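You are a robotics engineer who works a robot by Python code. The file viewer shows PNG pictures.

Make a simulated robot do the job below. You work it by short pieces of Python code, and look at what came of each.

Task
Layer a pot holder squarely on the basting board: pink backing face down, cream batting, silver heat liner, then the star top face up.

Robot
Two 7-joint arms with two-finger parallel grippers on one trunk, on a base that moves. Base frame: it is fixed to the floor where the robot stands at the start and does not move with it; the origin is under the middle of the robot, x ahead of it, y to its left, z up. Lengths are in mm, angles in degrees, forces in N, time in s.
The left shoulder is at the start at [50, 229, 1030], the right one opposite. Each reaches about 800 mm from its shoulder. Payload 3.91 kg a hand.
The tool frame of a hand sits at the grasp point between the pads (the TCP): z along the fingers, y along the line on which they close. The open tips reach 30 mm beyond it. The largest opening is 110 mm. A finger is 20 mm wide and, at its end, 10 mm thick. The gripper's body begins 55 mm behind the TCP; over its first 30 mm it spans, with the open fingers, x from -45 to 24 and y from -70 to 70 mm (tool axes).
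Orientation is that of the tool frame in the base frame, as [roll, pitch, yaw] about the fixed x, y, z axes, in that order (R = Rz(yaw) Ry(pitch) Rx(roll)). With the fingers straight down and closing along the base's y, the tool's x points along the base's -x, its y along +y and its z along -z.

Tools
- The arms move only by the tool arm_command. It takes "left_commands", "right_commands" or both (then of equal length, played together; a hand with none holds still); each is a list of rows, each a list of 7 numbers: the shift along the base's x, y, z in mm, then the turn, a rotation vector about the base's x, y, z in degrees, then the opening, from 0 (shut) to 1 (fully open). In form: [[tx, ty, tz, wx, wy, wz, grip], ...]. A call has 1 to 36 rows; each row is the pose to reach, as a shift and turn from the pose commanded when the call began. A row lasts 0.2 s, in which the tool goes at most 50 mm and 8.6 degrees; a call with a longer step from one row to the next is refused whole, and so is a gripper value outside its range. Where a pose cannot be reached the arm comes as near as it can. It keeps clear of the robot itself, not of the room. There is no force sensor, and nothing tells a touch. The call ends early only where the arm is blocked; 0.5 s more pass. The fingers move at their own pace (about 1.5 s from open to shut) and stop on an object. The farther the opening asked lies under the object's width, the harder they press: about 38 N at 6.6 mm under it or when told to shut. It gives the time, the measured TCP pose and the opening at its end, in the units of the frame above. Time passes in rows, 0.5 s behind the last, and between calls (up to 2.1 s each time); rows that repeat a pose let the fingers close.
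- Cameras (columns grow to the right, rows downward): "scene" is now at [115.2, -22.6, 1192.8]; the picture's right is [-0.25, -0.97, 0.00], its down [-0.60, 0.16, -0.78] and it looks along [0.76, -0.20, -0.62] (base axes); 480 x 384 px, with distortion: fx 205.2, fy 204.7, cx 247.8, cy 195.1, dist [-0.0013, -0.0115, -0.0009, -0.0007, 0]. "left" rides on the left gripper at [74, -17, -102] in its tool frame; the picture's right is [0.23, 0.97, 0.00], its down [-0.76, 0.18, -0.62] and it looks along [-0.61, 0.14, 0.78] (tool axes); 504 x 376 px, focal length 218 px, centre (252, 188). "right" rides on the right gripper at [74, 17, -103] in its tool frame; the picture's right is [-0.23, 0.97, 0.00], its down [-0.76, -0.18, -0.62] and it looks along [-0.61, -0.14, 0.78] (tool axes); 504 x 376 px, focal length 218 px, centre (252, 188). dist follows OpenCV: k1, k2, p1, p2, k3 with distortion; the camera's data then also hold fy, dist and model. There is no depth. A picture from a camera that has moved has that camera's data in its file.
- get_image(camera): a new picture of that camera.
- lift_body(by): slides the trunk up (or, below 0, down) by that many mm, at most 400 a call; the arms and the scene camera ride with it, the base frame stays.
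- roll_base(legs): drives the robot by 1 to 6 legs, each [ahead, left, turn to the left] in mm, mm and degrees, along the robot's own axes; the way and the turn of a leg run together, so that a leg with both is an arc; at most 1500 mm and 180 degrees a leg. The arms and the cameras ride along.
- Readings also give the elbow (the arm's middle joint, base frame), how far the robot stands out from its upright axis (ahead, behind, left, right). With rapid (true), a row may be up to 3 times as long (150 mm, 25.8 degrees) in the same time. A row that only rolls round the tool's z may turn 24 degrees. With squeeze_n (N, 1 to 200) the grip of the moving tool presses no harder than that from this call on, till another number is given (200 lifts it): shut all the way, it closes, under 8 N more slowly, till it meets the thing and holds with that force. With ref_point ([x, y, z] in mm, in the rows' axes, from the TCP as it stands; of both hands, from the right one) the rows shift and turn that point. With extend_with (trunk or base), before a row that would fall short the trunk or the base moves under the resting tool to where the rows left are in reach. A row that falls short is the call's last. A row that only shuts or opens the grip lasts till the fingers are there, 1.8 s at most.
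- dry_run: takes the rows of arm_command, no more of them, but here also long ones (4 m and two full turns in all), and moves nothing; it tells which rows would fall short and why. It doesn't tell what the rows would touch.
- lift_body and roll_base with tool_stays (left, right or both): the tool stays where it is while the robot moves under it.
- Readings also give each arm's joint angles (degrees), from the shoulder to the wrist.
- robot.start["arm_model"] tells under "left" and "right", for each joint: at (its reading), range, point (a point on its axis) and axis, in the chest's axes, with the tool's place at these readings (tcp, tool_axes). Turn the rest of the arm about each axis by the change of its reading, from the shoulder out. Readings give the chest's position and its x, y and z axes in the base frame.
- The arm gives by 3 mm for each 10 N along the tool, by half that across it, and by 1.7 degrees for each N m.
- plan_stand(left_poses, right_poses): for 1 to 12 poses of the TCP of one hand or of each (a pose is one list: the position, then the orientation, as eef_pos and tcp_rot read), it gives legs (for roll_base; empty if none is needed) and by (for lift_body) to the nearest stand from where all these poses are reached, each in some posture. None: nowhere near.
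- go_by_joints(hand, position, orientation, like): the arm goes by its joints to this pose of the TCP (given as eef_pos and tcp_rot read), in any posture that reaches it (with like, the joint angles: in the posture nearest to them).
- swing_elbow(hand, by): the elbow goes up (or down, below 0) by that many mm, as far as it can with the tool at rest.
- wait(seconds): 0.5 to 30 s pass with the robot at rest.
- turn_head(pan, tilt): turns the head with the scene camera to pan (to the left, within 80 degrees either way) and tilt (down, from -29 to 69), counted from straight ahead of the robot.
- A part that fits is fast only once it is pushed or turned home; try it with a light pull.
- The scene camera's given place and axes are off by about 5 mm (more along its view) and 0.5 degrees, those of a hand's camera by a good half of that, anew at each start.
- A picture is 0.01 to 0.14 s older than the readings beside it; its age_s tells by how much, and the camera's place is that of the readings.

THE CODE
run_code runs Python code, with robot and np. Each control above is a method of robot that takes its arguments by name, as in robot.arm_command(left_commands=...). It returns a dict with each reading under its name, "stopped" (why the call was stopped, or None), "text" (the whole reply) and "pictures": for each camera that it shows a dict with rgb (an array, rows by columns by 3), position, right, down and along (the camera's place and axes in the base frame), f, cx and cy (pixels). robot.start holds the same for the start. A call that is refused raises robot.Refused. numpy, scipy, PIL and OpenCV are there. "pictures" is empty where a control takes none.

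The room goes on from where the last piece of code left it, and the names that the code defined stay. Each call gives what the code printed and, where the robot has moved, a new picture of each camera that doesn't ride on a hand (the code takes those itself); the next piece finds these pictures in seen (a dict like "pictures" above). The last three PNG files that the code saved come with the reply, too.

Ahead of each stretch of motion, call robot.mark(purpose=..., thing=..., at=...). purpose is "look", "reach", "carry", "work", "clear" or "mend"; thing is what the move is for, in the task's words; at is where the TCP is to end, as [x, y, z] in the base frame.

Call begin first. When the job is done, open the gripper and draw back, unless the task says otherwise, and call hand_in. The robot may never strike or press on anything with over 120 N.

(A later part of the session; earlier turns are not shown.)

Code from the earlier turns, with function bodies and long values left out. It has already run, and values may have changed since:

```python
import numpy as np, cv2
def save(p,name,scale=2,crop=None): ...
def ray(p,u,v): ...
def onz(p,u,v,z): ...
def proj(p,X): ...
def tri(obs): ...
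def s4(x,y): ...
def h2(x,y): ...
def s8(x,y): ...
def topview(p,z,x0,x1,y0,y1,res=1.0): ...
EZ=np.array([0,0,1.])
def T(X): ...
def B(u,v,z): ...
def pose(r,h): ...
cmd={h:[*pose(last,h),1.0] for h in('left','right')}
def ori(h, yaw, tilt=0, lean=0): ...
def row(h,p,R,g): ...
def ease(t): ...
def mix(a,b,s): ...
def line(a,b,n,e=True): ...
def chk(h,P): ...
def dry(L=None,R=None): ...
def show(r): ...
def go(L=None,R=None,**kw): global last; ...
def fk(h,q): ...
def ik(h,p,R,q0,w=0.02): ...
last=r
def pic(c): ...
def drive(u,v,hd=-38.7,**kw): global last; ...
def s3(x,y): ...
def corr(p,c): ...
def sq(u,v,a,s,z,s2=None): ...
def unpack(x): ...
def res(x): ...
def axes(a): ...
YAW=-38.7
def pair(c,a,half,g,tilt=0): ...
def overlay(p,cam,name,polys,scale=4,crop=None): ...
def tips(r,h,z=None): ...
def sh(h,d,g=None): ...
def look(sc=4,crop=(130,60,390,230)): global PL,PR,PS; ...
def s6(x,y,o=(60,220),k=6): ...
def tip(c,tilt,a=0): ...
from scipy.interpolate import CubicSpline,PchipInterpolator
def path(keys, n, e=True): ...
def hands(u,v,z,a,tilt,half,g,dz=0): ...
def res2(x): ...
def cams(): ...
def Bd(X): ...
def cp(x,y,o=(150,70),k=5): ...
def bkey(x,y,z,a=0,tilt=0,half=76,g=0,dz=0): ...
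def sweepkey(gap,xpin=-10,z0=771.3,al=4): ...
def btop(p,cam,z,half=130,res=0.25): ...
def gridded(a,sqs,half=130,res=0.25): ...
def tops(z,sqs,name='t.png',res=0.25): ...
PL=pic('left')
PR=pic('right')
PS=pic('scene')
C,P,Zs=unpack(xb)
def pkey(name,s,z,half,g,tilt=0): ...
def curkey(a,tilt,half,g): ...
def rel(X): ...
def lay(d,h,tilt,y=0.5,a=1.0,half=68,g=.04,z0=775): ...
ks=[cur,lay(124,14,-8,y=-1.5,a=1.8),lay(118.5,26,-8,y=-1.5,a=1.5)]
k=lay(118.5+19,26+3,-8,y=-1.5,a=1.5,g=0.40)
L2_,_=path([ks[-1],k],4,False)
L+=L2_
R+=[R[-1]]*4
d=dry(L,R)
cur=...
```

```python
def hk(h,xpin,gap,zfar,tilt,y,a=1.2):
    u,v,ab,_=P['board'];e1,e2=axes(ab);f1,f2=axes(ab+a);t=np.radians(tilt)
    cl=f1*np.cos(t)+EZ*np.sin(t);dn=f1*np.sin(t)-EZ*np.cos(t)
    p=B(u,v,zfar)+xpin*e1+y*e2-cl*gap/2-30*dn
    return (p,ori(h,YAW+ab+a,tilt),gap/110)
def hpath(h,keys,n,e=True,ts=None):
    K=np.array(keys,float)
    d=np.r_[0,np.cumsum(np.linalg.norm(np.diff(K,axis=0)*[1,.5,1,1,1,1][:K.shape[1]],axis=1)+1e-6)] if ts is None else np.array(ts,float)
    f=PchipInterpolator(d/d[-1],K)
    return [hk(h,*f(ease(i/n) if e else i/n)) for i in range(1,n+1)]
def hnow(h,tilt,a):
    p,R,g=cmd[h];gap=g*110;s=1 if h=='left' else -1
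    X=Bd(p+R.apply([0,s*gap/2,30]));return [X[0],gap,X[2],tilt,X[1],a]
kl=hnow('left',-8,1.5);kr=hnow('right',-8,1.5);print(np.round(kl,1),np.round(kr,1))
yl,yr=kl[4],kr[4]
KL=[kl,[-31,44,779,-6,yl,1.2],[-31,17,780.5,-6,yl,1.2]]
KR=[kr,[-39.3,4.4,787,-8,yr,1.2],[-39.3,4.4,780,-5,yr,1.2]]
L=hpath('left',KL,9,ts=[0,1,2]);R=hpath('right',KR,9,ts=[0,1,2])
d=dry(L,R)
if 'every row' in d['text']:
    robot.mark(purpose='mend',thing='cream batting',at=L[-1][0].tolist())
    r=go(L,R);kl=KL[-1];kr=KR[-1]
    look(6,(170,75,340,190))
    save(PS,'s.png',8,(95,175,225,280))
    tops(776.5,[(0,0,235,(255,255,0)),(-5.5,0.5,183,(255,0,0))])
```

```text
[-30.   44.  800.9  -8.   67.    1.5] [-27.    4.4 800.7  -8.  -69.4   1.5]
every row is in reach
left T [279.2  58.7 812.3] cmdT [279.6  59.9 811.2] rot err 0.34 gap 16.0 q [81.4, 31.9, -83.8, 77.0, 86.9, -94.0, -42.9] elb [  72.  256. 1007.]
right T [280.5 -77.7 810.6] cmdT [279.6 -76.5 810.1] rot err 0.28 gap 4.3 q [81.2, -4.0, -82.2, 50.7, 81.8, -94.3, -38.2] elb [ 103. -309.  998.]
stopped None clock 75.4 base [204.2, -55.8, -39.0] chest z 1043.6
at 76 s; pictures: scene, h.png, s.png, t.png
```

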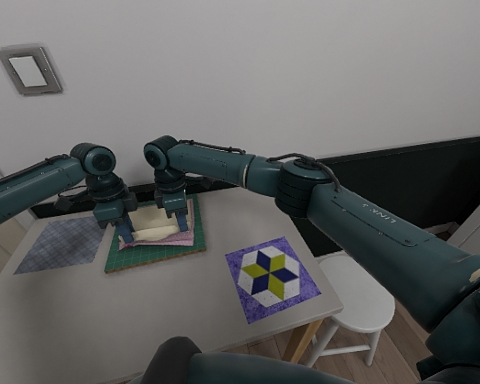

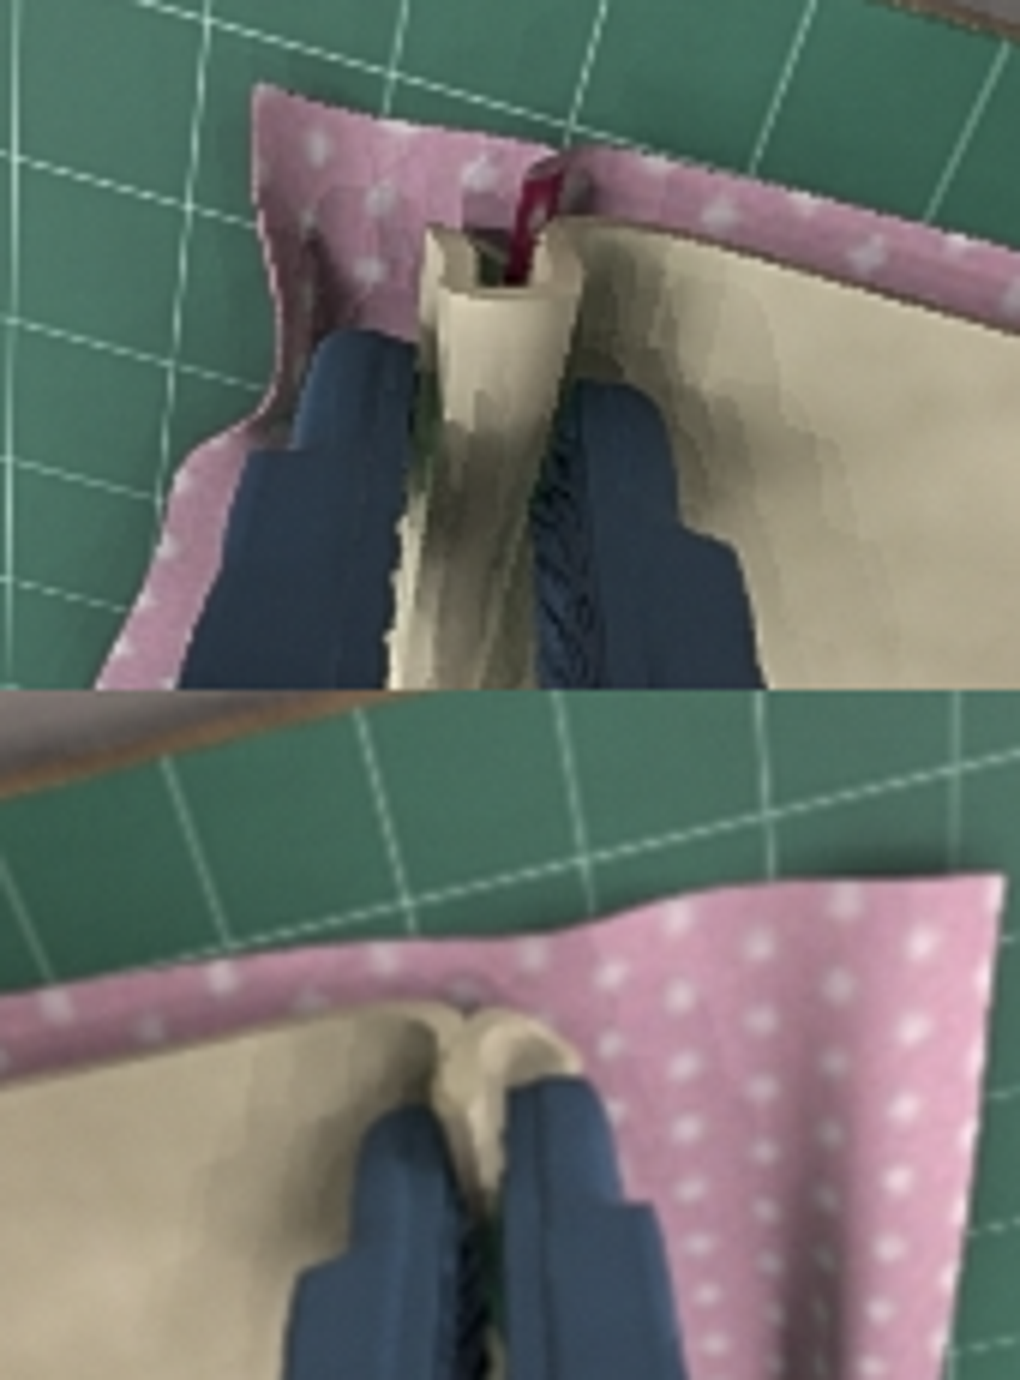

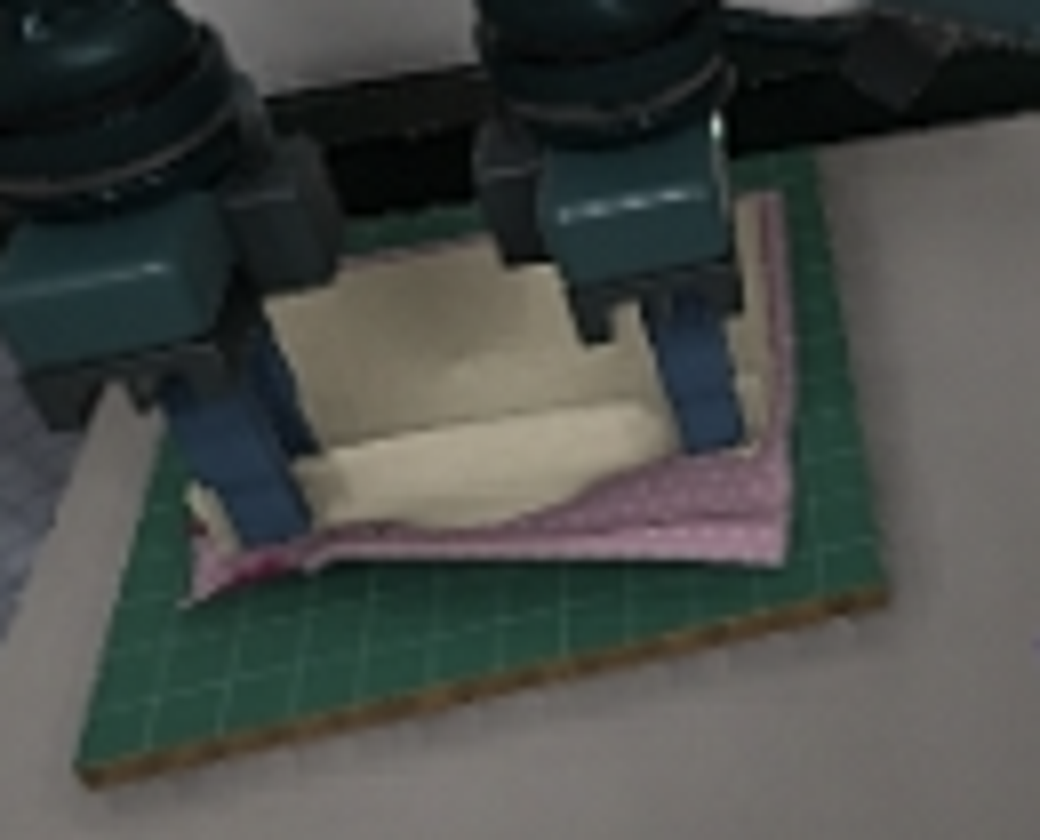

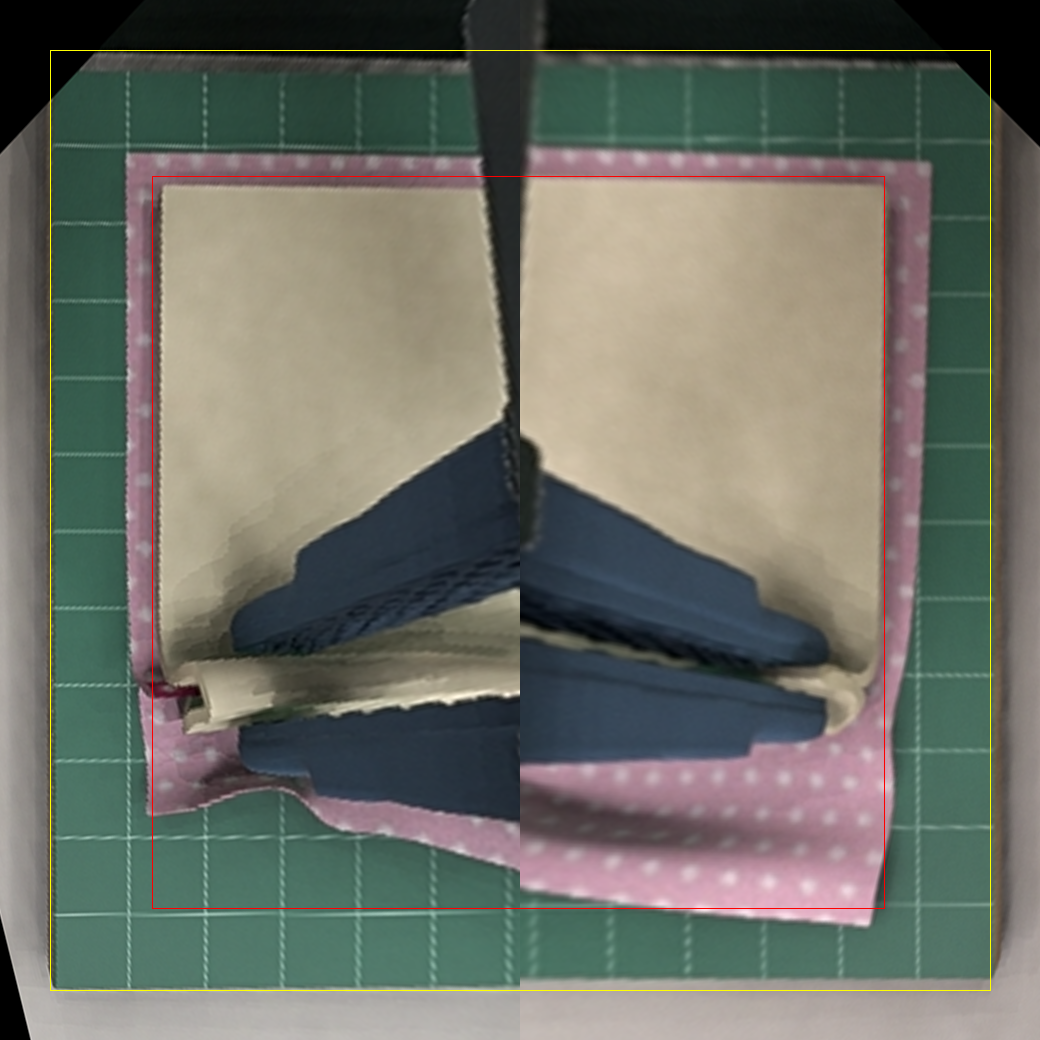

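```python
KL=[kl,[-30.5,17,775,0,yl,1.2],[-30.5,17,775,0,yl,1.2],[-30.5,43,775,0,yl,1.2]]
KR=[kr,[-38.5,4.4,775,0,yr,1.2],[-38.5,4.4,775,0,yr,1.2],[-38.5,26,775,0,yr,1.2]]
L=hpath('left',KL,9,False,ts=[0,3,4,9]);R=hpath('right',KR,9,False,ts=[0,3,4,9])
d=dry(L,R)
if 'every row' in d['text']:
    r=go(L,R);kl=KL[-1];kr=KR[-1]
    look(5,(150,70,360,200))
    save(PS,'s.png',8,(95,175,225,280))
    tops(776.5,[(0,0,235,(255,255,0)),(-5.5,0.5,183,(255,0,0))])
```

```text
every row is in reach
left T [264.4  57.8 807. ] cmdT [263.9  59.2 805. ] rot err 0.2 gap 43.2 q [80.2, 36.2, -84.0, 87.1, 82.2, -89.9, -37.3] elb [  60.  276. 1001.]
right T [266.3 -76.5 805.1] cmdT [267. -77. 805.] rot err 0.3 gap 25.0 q [80.1, 0.4, -83.1, 62.9, 77.9, -91.4, -30.7] elb [ 105. -333.  992.]
stopped None clock 78.8 base [204.2, -55.8, -39.0] chest z 1043.6
at 79 s; pictures: scene, h.png, s.png, t.png
```

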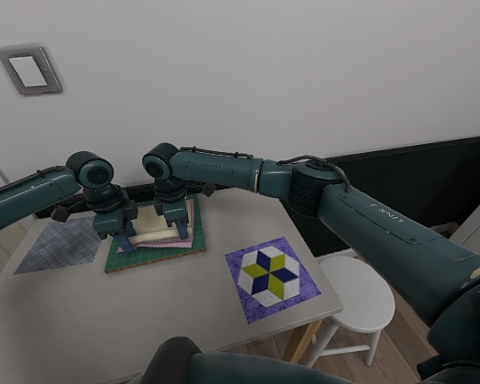

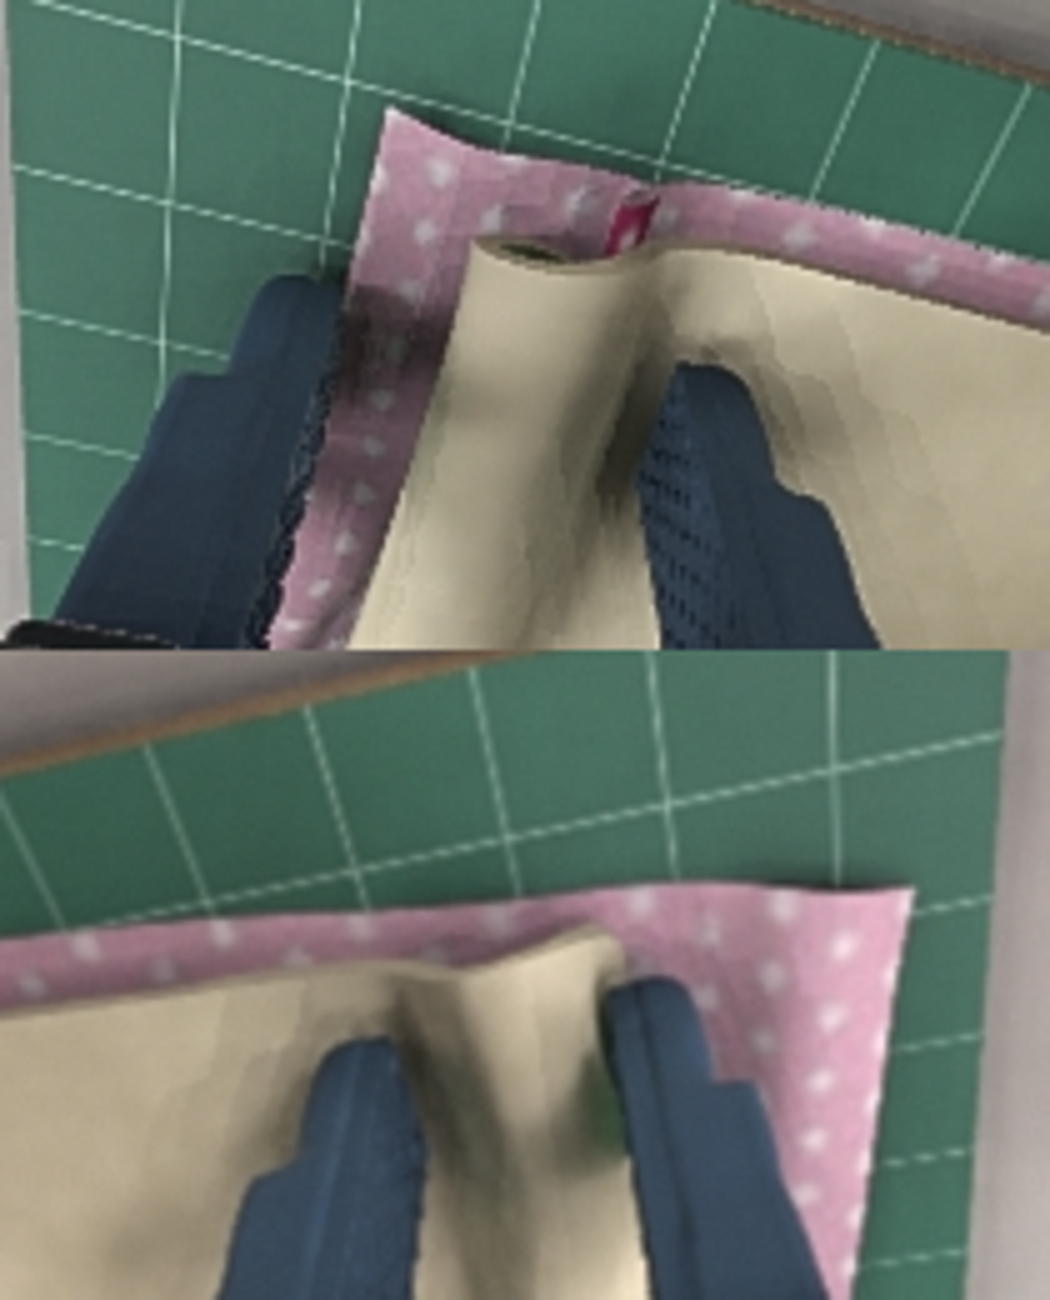

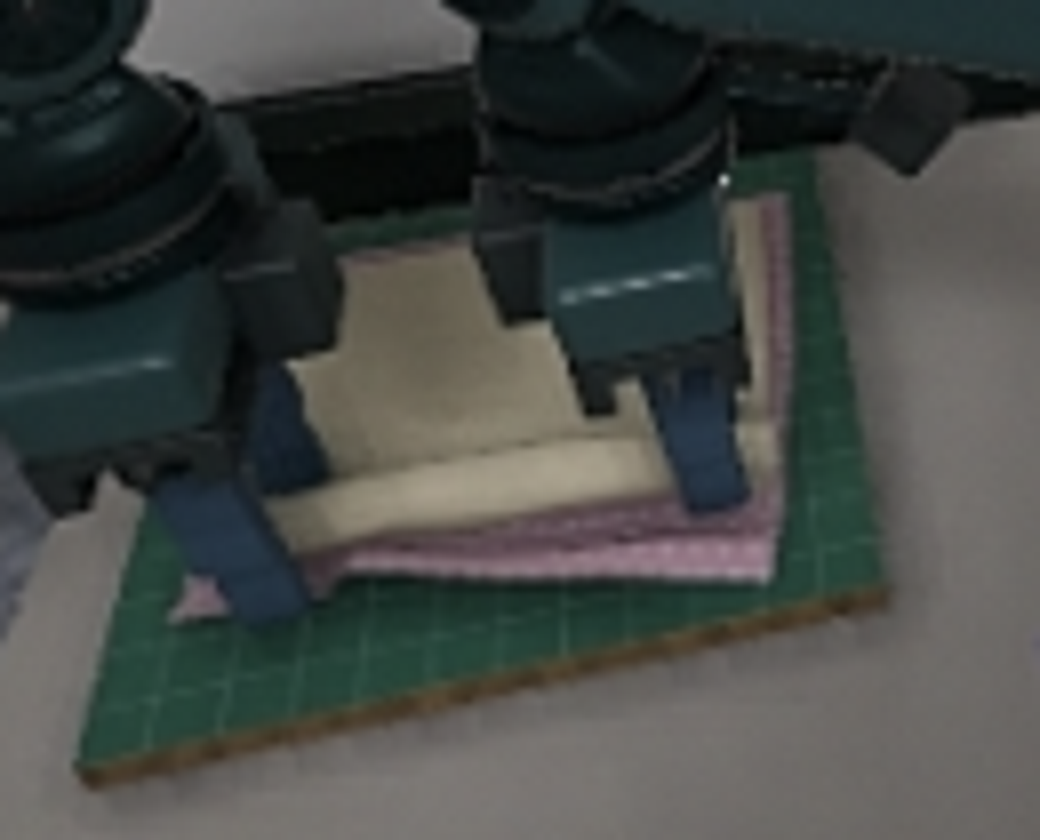

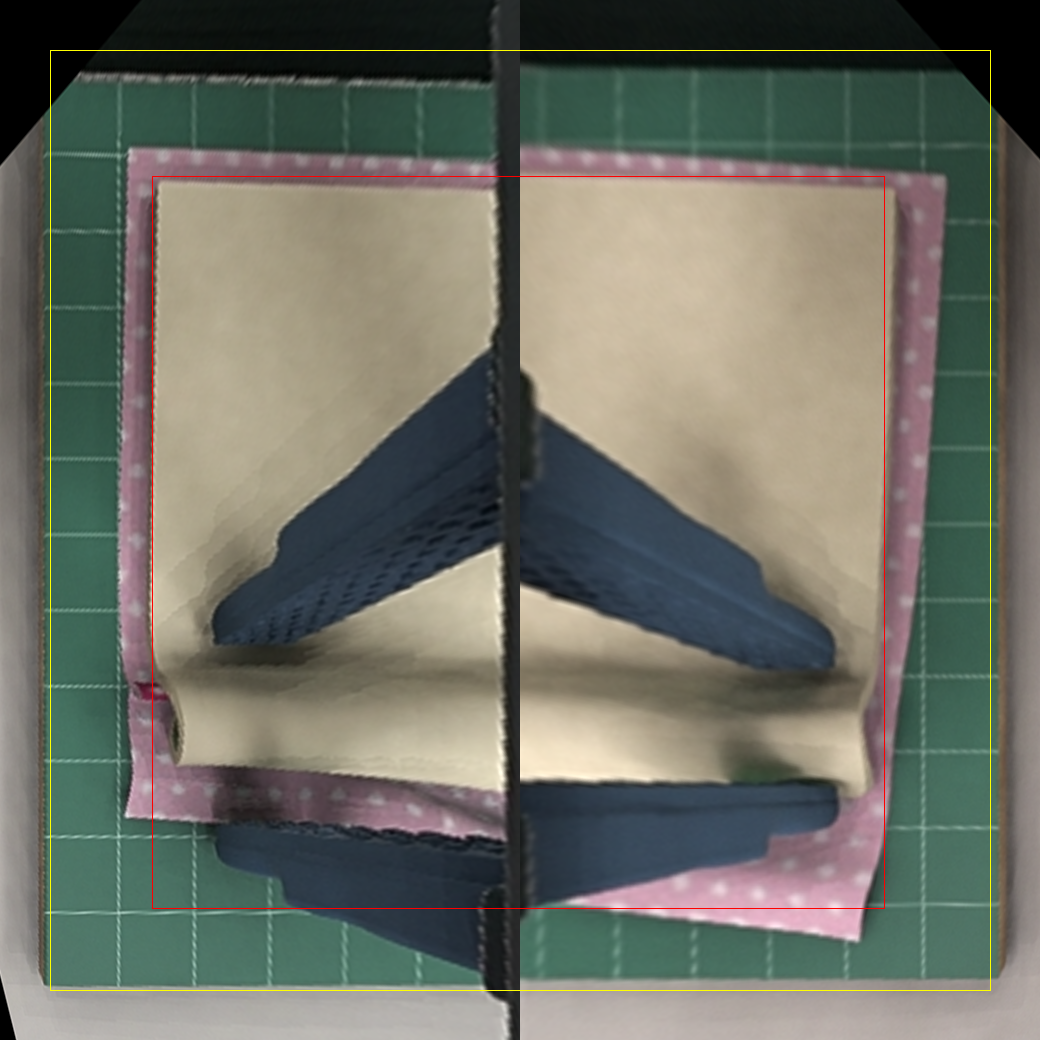

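```python
save(PR,'r.png',11,(205,85,315,200));save(PL,'l.png',10,(190,80,310,200))
print([Bd(t).round(1).tolist() for h in('left','right') for t in tips(last,h)])
```

```text
[[[-30.2, 75.5, 777.0], [-29.8, 55.5, 777.0], [-19.8, 55.7, 776.9], [-20.2, 75.7, 776.9]], [[-73.4, 74.8, 777.0], [-73.0, 54.8, 777.0], [-83.0, 54.6, 777.1], [-83.4, 74.6, 777.1]], [[-64.3, -79.4, 775.0], [-64.7, -59.4, 775.0], [-74.7, -59.6, 775.0], [-74.3, -79.6, 775.0]], [[-39.3, -78.9, 775.2], [-39.7, -58.9, 775.2], [-29.7, -58.7, 775.2], [-29.3, -78.7, 775.2]]]
at 79 s; pictures: r.png, l.png
```

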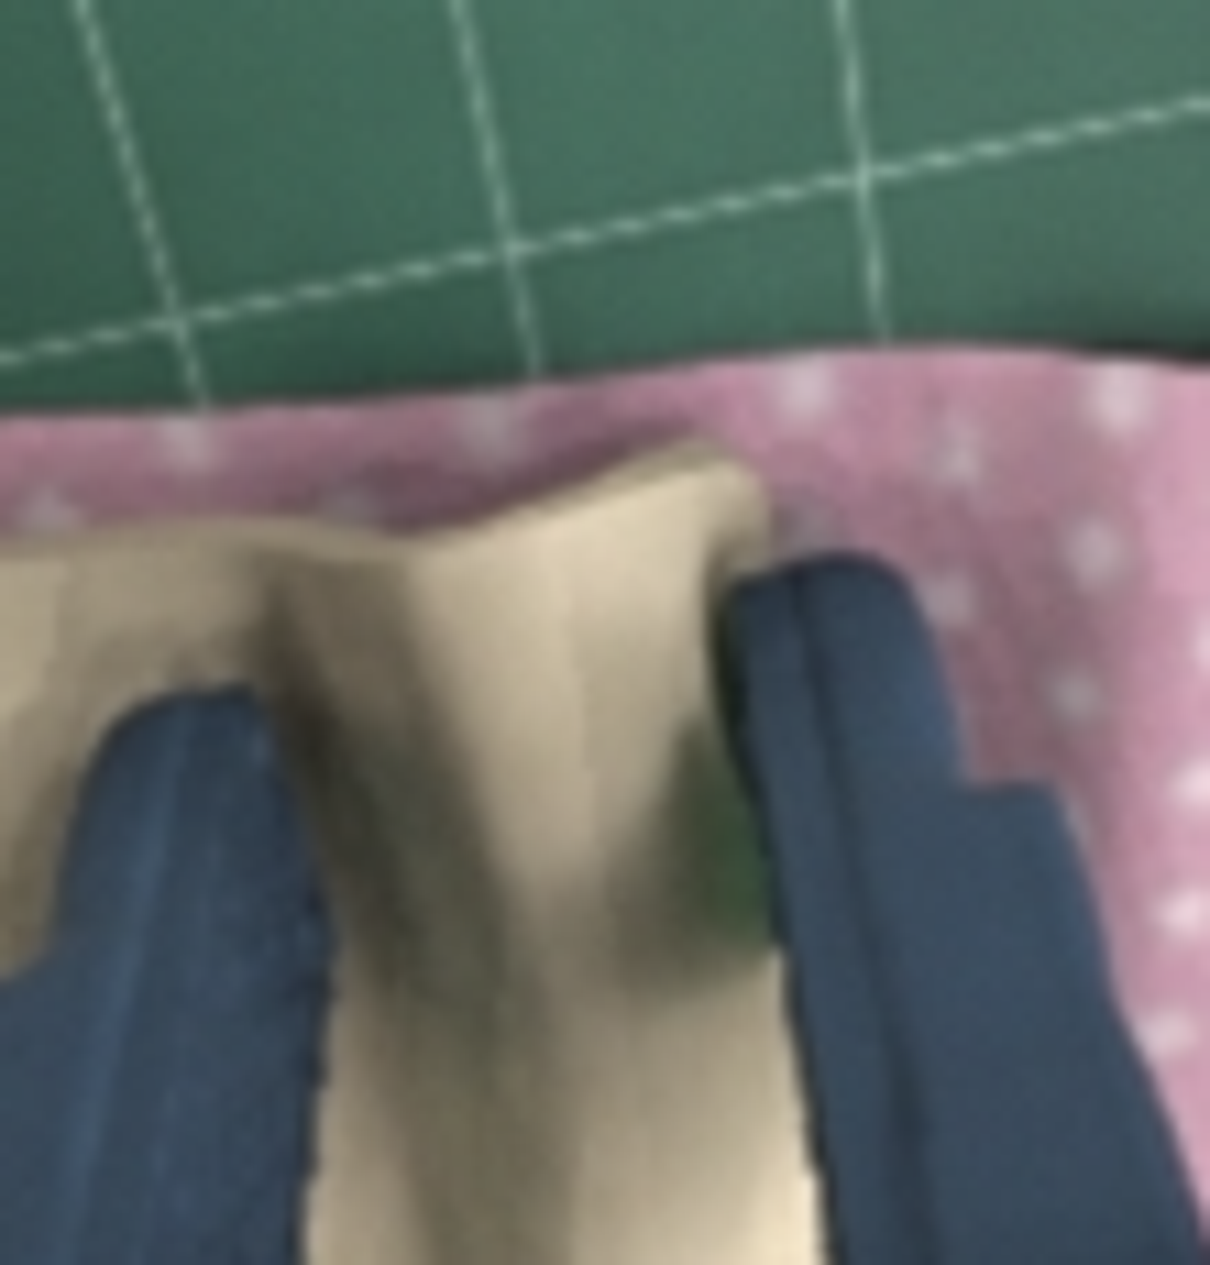

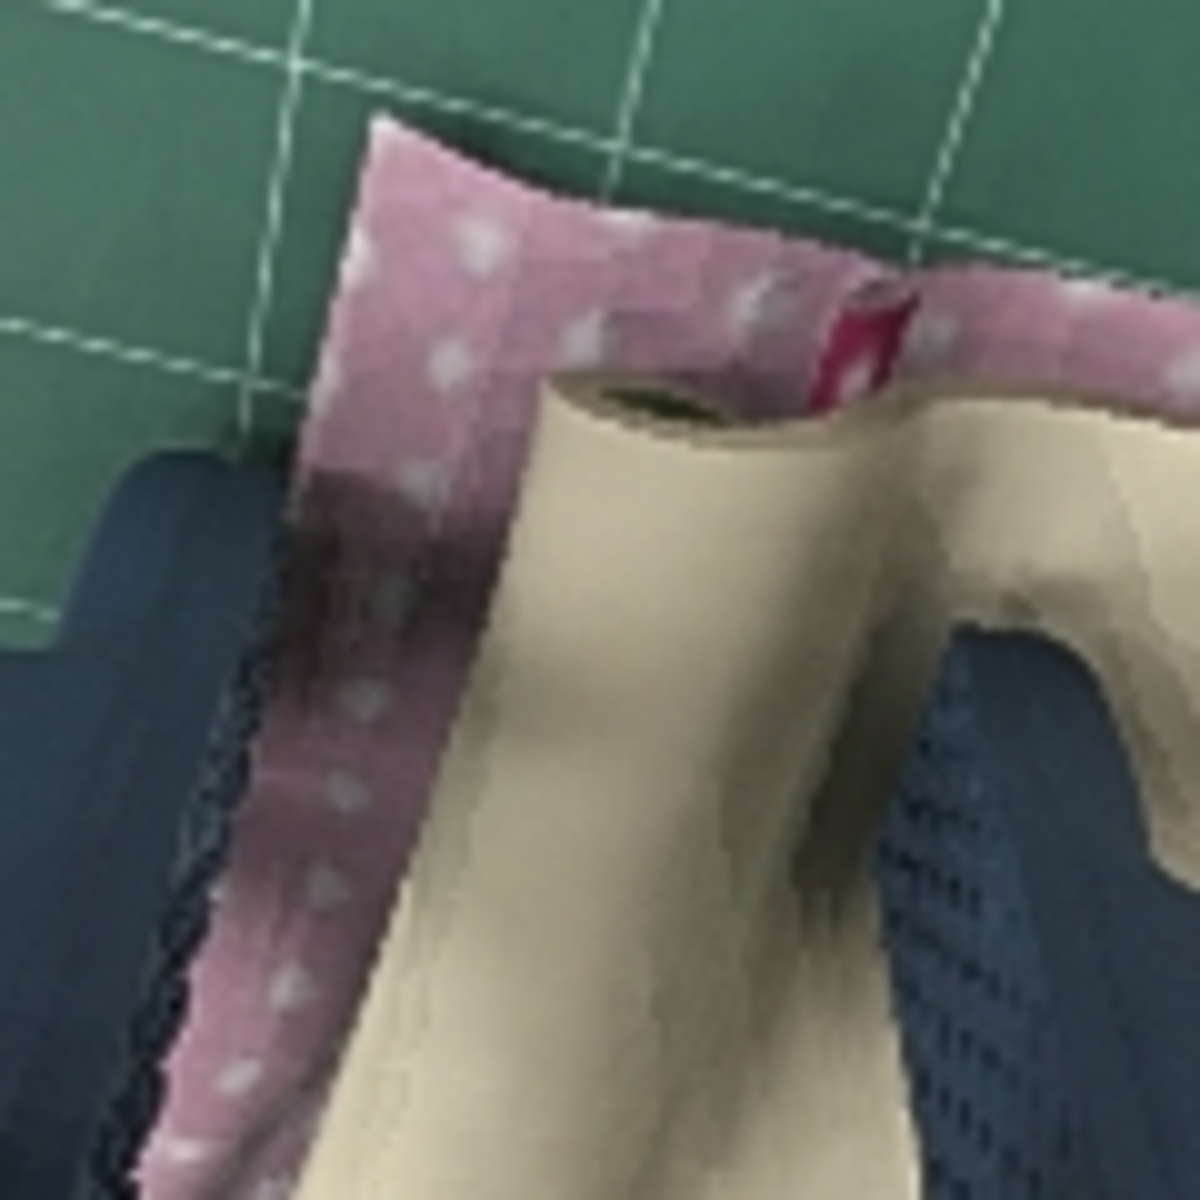

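```python
def tl(gap,dz): return np.degrees(np.arcsin(dz/(gap+7)))
KL=[kl,[-30.5,35.5,775.5,0,yl,1.2],[-30.5,35.5,775,tl(35.5,4.3),yl,1.2],[-30.5,48,775,tl(48,4.3),yl,3],[-30.5,60,775,tl(60,4.3),yl,4.7]]
L=hpath('left',KL,11,False,ts=[0,2,5,8,11])
d=dry(L,None)
if 'every row' in d['text']:
    robot.mark(purpose='mend',thing='pink backing',at=L[-1][0].tolist())
    r=go(L,None);kl=KL[-1]
    look(5,(150,70,360,200))
    save(PS,'s.png',8,(95,175,225,280))
    tops(775,[(0,0,235,(255,255,0)),(-5.5,0.5,183,(255,0,0))])
```

```text
every row is in reach
left T [254.2  55.2 805.8] cmdT [253.7  56.9 803. ] rot err 0.28 gap 60.0 q [79.4, 38.5, -84.0, 93.5, 78.5, -88.0, -29.7] elb [ 51. 285. 999.]
right T [265.9 -76.7 805.1] cmdT [267. -77. 805.] rot err 0.22 gap 25.5 q [80.0, 0.5, -83.0, 62.9, 78.0, -91.4, -30.8] elb [ 108. -330.  993.]
stopped None clock 81.3 base [204.2, -55.8, -39.0] chest z 1043.6
at 81 s; pictures: scene, h.png, s.png, t.png
```

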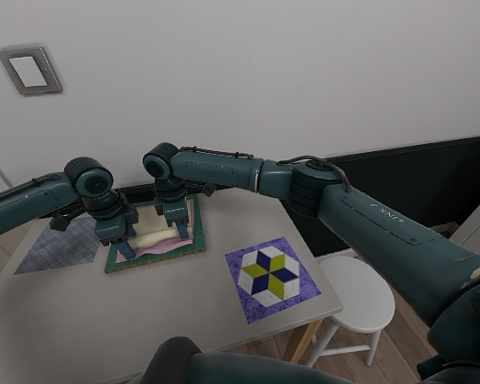

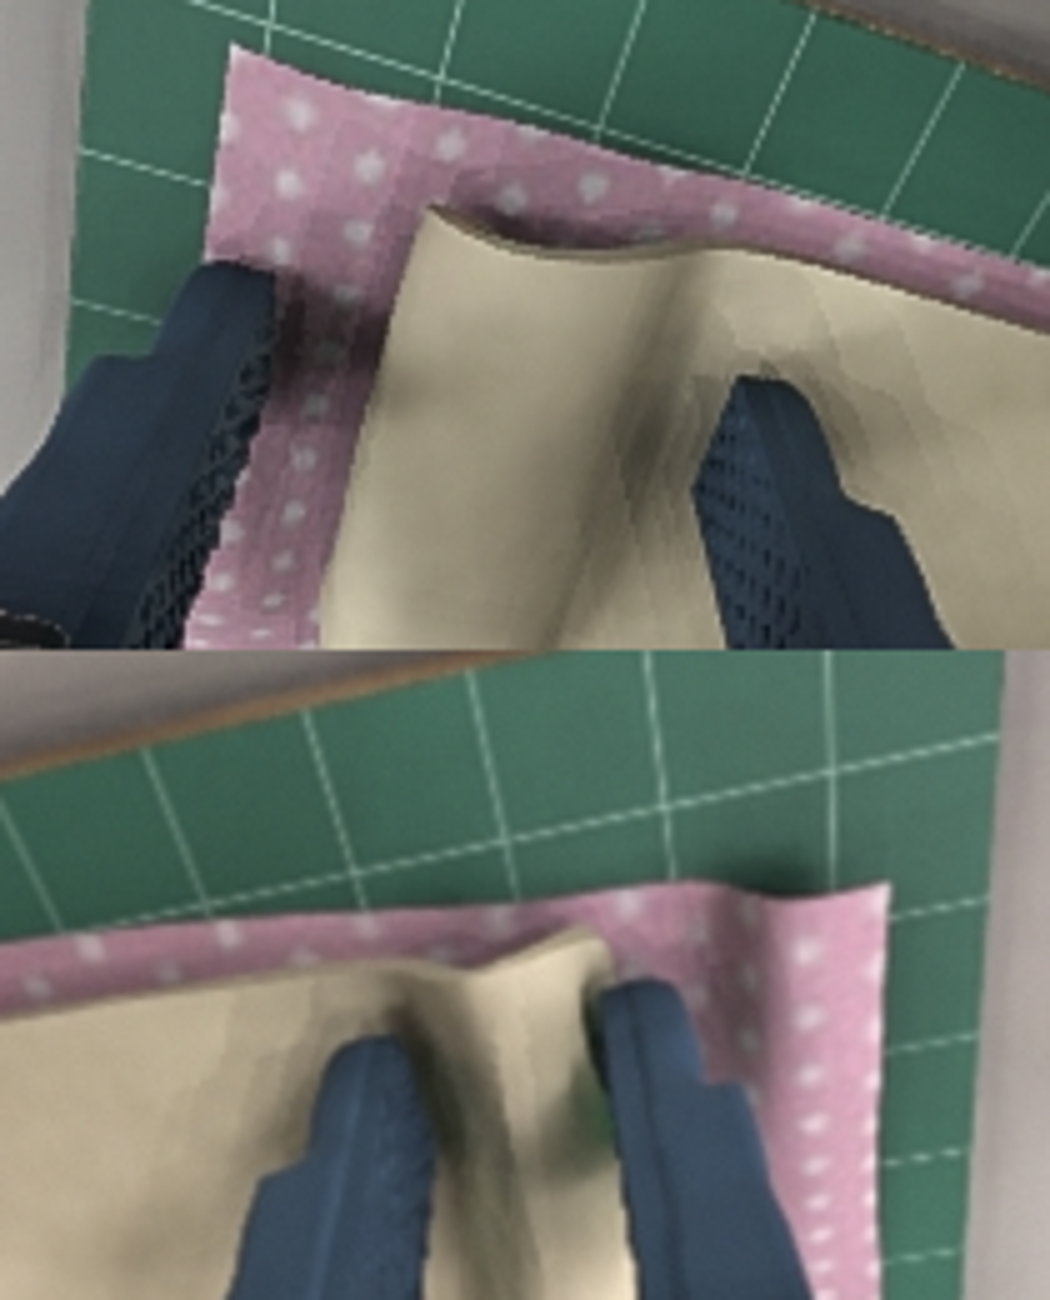

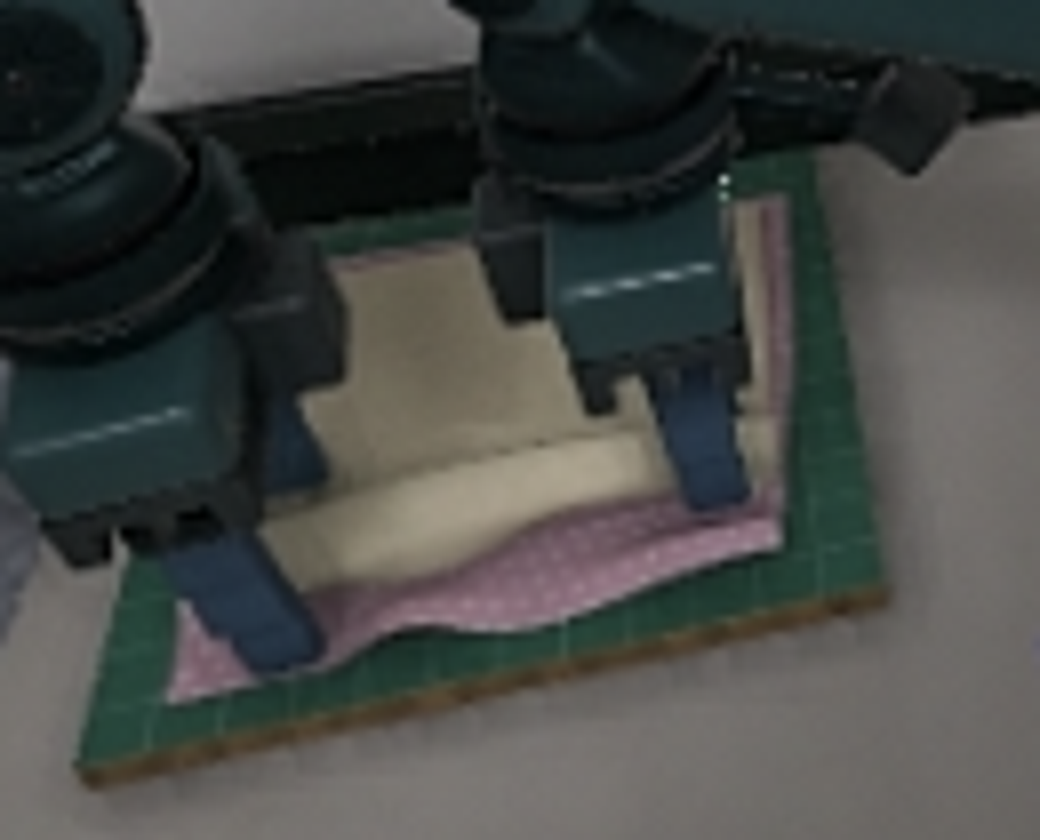

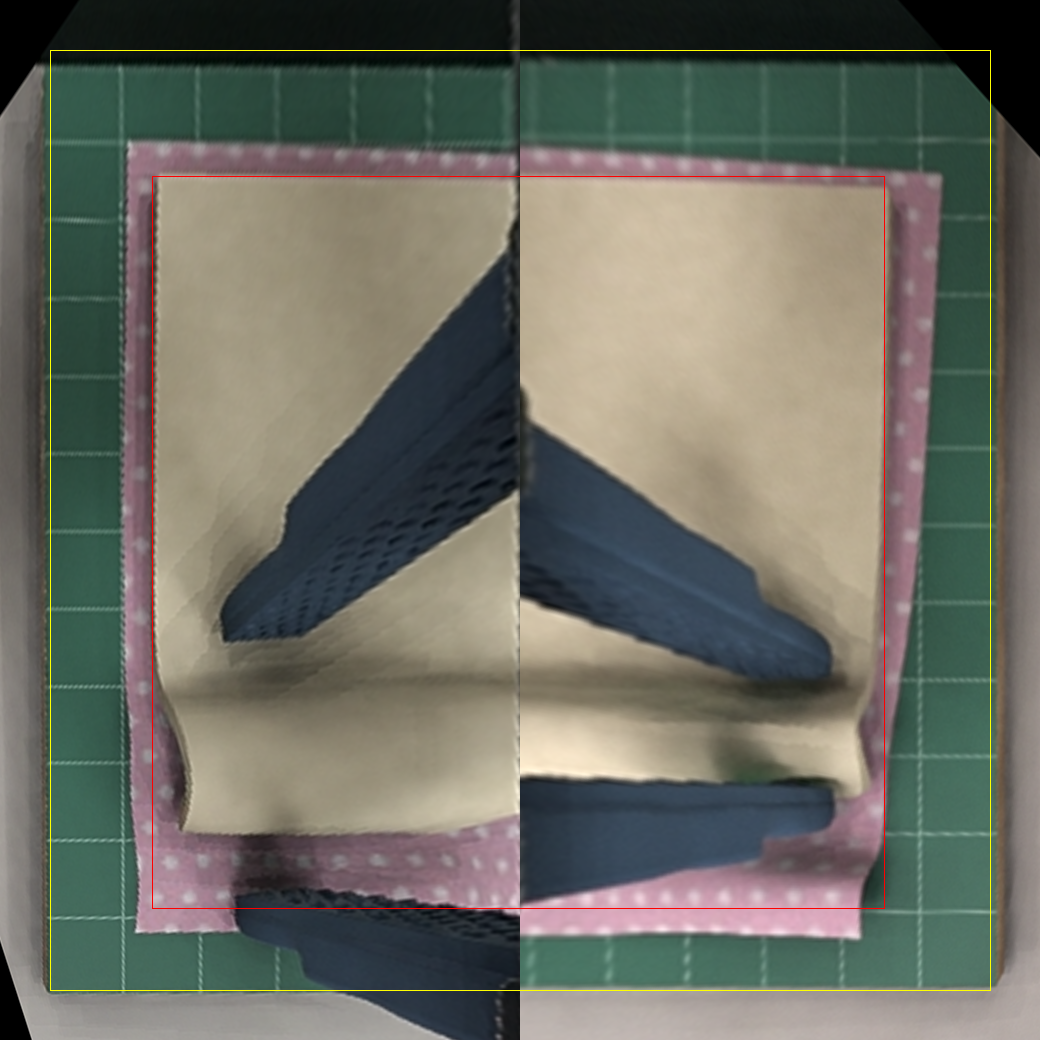

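```python
KR=[kr,[-38.5,40,774,0.8,yr,1.2],[-38.5,53,774.5,tl(53,3.5),yr,1.2]]
R=hpath('right',KR,6,False)
d=dry(None,R)
if 'every row' in d['text']:
    robot.mark(purpose='mend',thing='cream batting',at=R[-1][0].tolist())
    r=go(None,R);kr=KR[-1]
    look(5,(150,70,360,200))
    save(PS,'s.png',8,(95,175,225,280))
    tops(775,[(0,0,235,(255,255,0)),(-5.5,0.5,183,(255,0,0))])
```

```text
every row is in reach
left T [253.9  55.2 805.8] cmdT [253.7  56.9 803. ] rot err 0.29 gap 60.1 q [79.4, 38.5, -83.9, 93.5, 78.5, -88.0, -29.7] elb [ 51. 285. 999.]
right T [251.6 -77.3 805.9] cmdT [251.8 -77.6 802.9] rot err 0.33 gap 52.6 q [79.6, 3.5, -83.7, 71.5, 75.3, -90.4, -25.3] elb [ 105. -347.  988.]
stopped None clock 82.8 base [204.2, -55.8, -39.0] chest z 1043.7
at 83 s; pictures: scene, h.png, s.png, t.png
```

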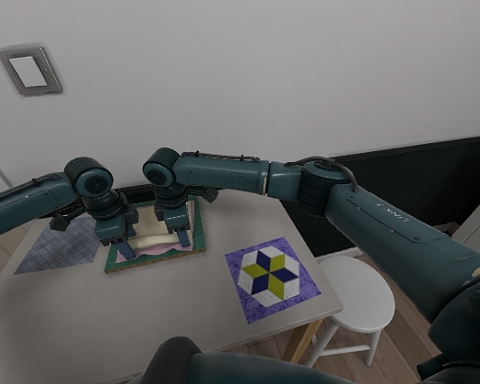

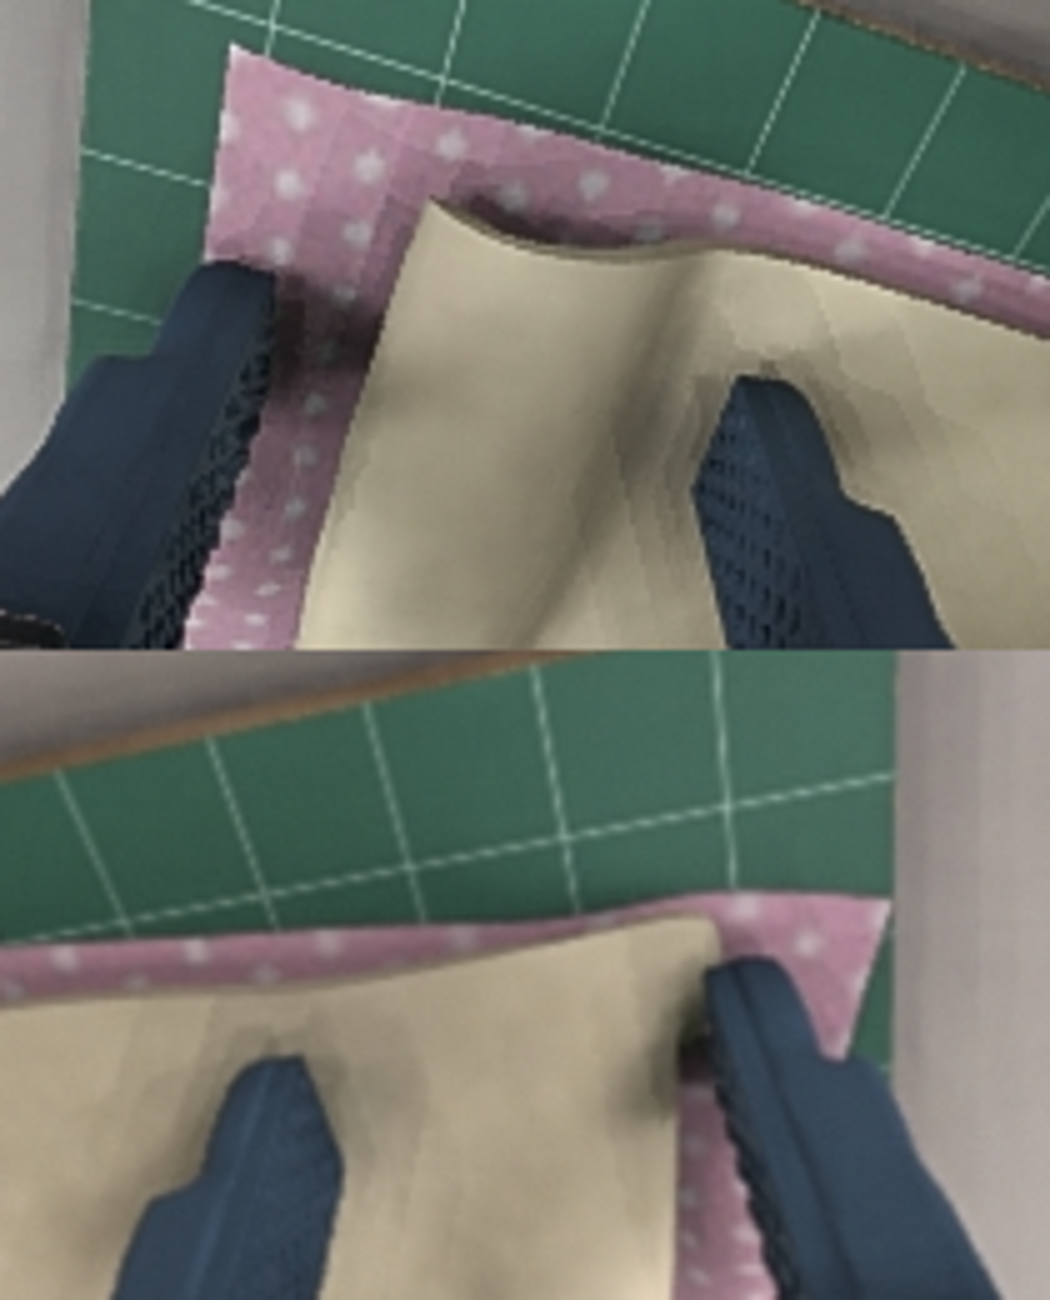

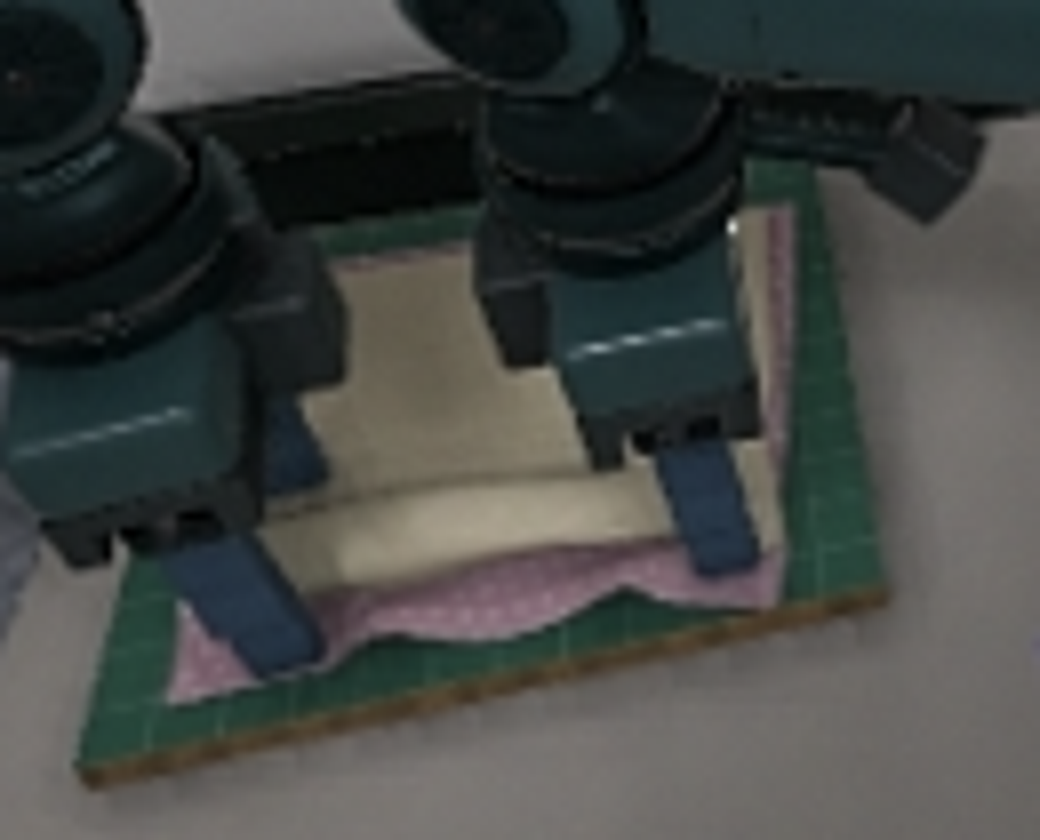

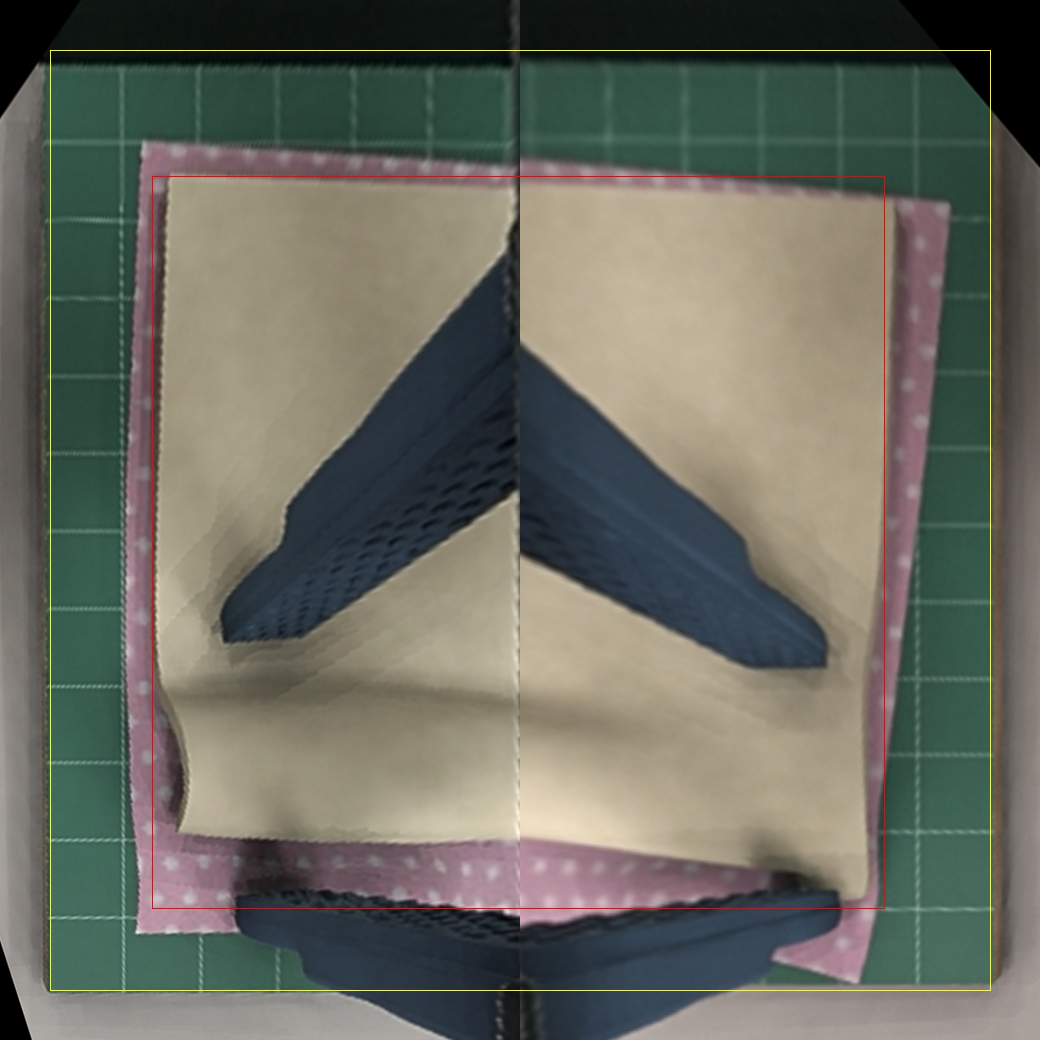

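```python
def n2f(k):
    # key given by the near finger's inner corner -> key by the far finger's
    x,gap,z,tilt,y,a=k;t=np.radians(tilt);A=np.radians(a)
    return [x+gap*np.cos(t)*np.cos(A),gap,z+gap*np.sin(t),tilt,y+gap*np.cos(t)*np.sin(A),a]
def f2n(k):
    x,gap,z,tilt,y,a=k;t=np.radians(tilt);A=np.radians(a)
    return [x-gap*np.cos(t)*np.cos(A),gap,z-gap*np.sin(t),tilt,y-gap*np.cos(t)*np.sin(A),a]
nr=f2n(kr);print(np.round(nr,1))
KR=[kr,n2f([nr[0],53,772,8,nr[4],1.2]),n2f([nr[0]+5,53,772,8,nr[4]-16,8])]
R=hpath('right',KR,7,False,ts=[0,2,7])
d=dry(None,R)
def full(z=775):
    look(5,(150,70,360,200))
    save(PS,'s.png',8,(95,175,225,280))
    tops(z,[(0,0,235,(255,255,0)),(-5.5,0.5,183,(255,0,0))])
if 'every row' in d['text']:
    robot.mark(purpose='mend',thing='pink backing',at=R[-1][0].tolist())
    r=go(None,R);kr=KR[-1]
    full()
```

```text
[-91.4  53.  771.4   3.3 -70.5   1.2]
every row is in reach
left T [253.8  55.1 805.7] cmdT [253.7  56.9 803. ] rot err 0.3 gap 60.1 q [79.5, 38.5, -83.9, 93.6, 78.6, -88.2, -29.6] elb [ 50. 286. 996.]
right T [253.5 -89.8 808.8] cmdT [254.2 -91.  805.4] rot err 0.28 gap 52.7 q [80.9, 7.5, -85.8, 77.8, 73.7, -87.1, -29.0] elb [ 105. -371.  996.]
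stopped None clock 84.5 base [204.2, -55.8, -39.0] chest z 1042.6
at 85 s; pictures: scene, h.png, s.png, t.png
```

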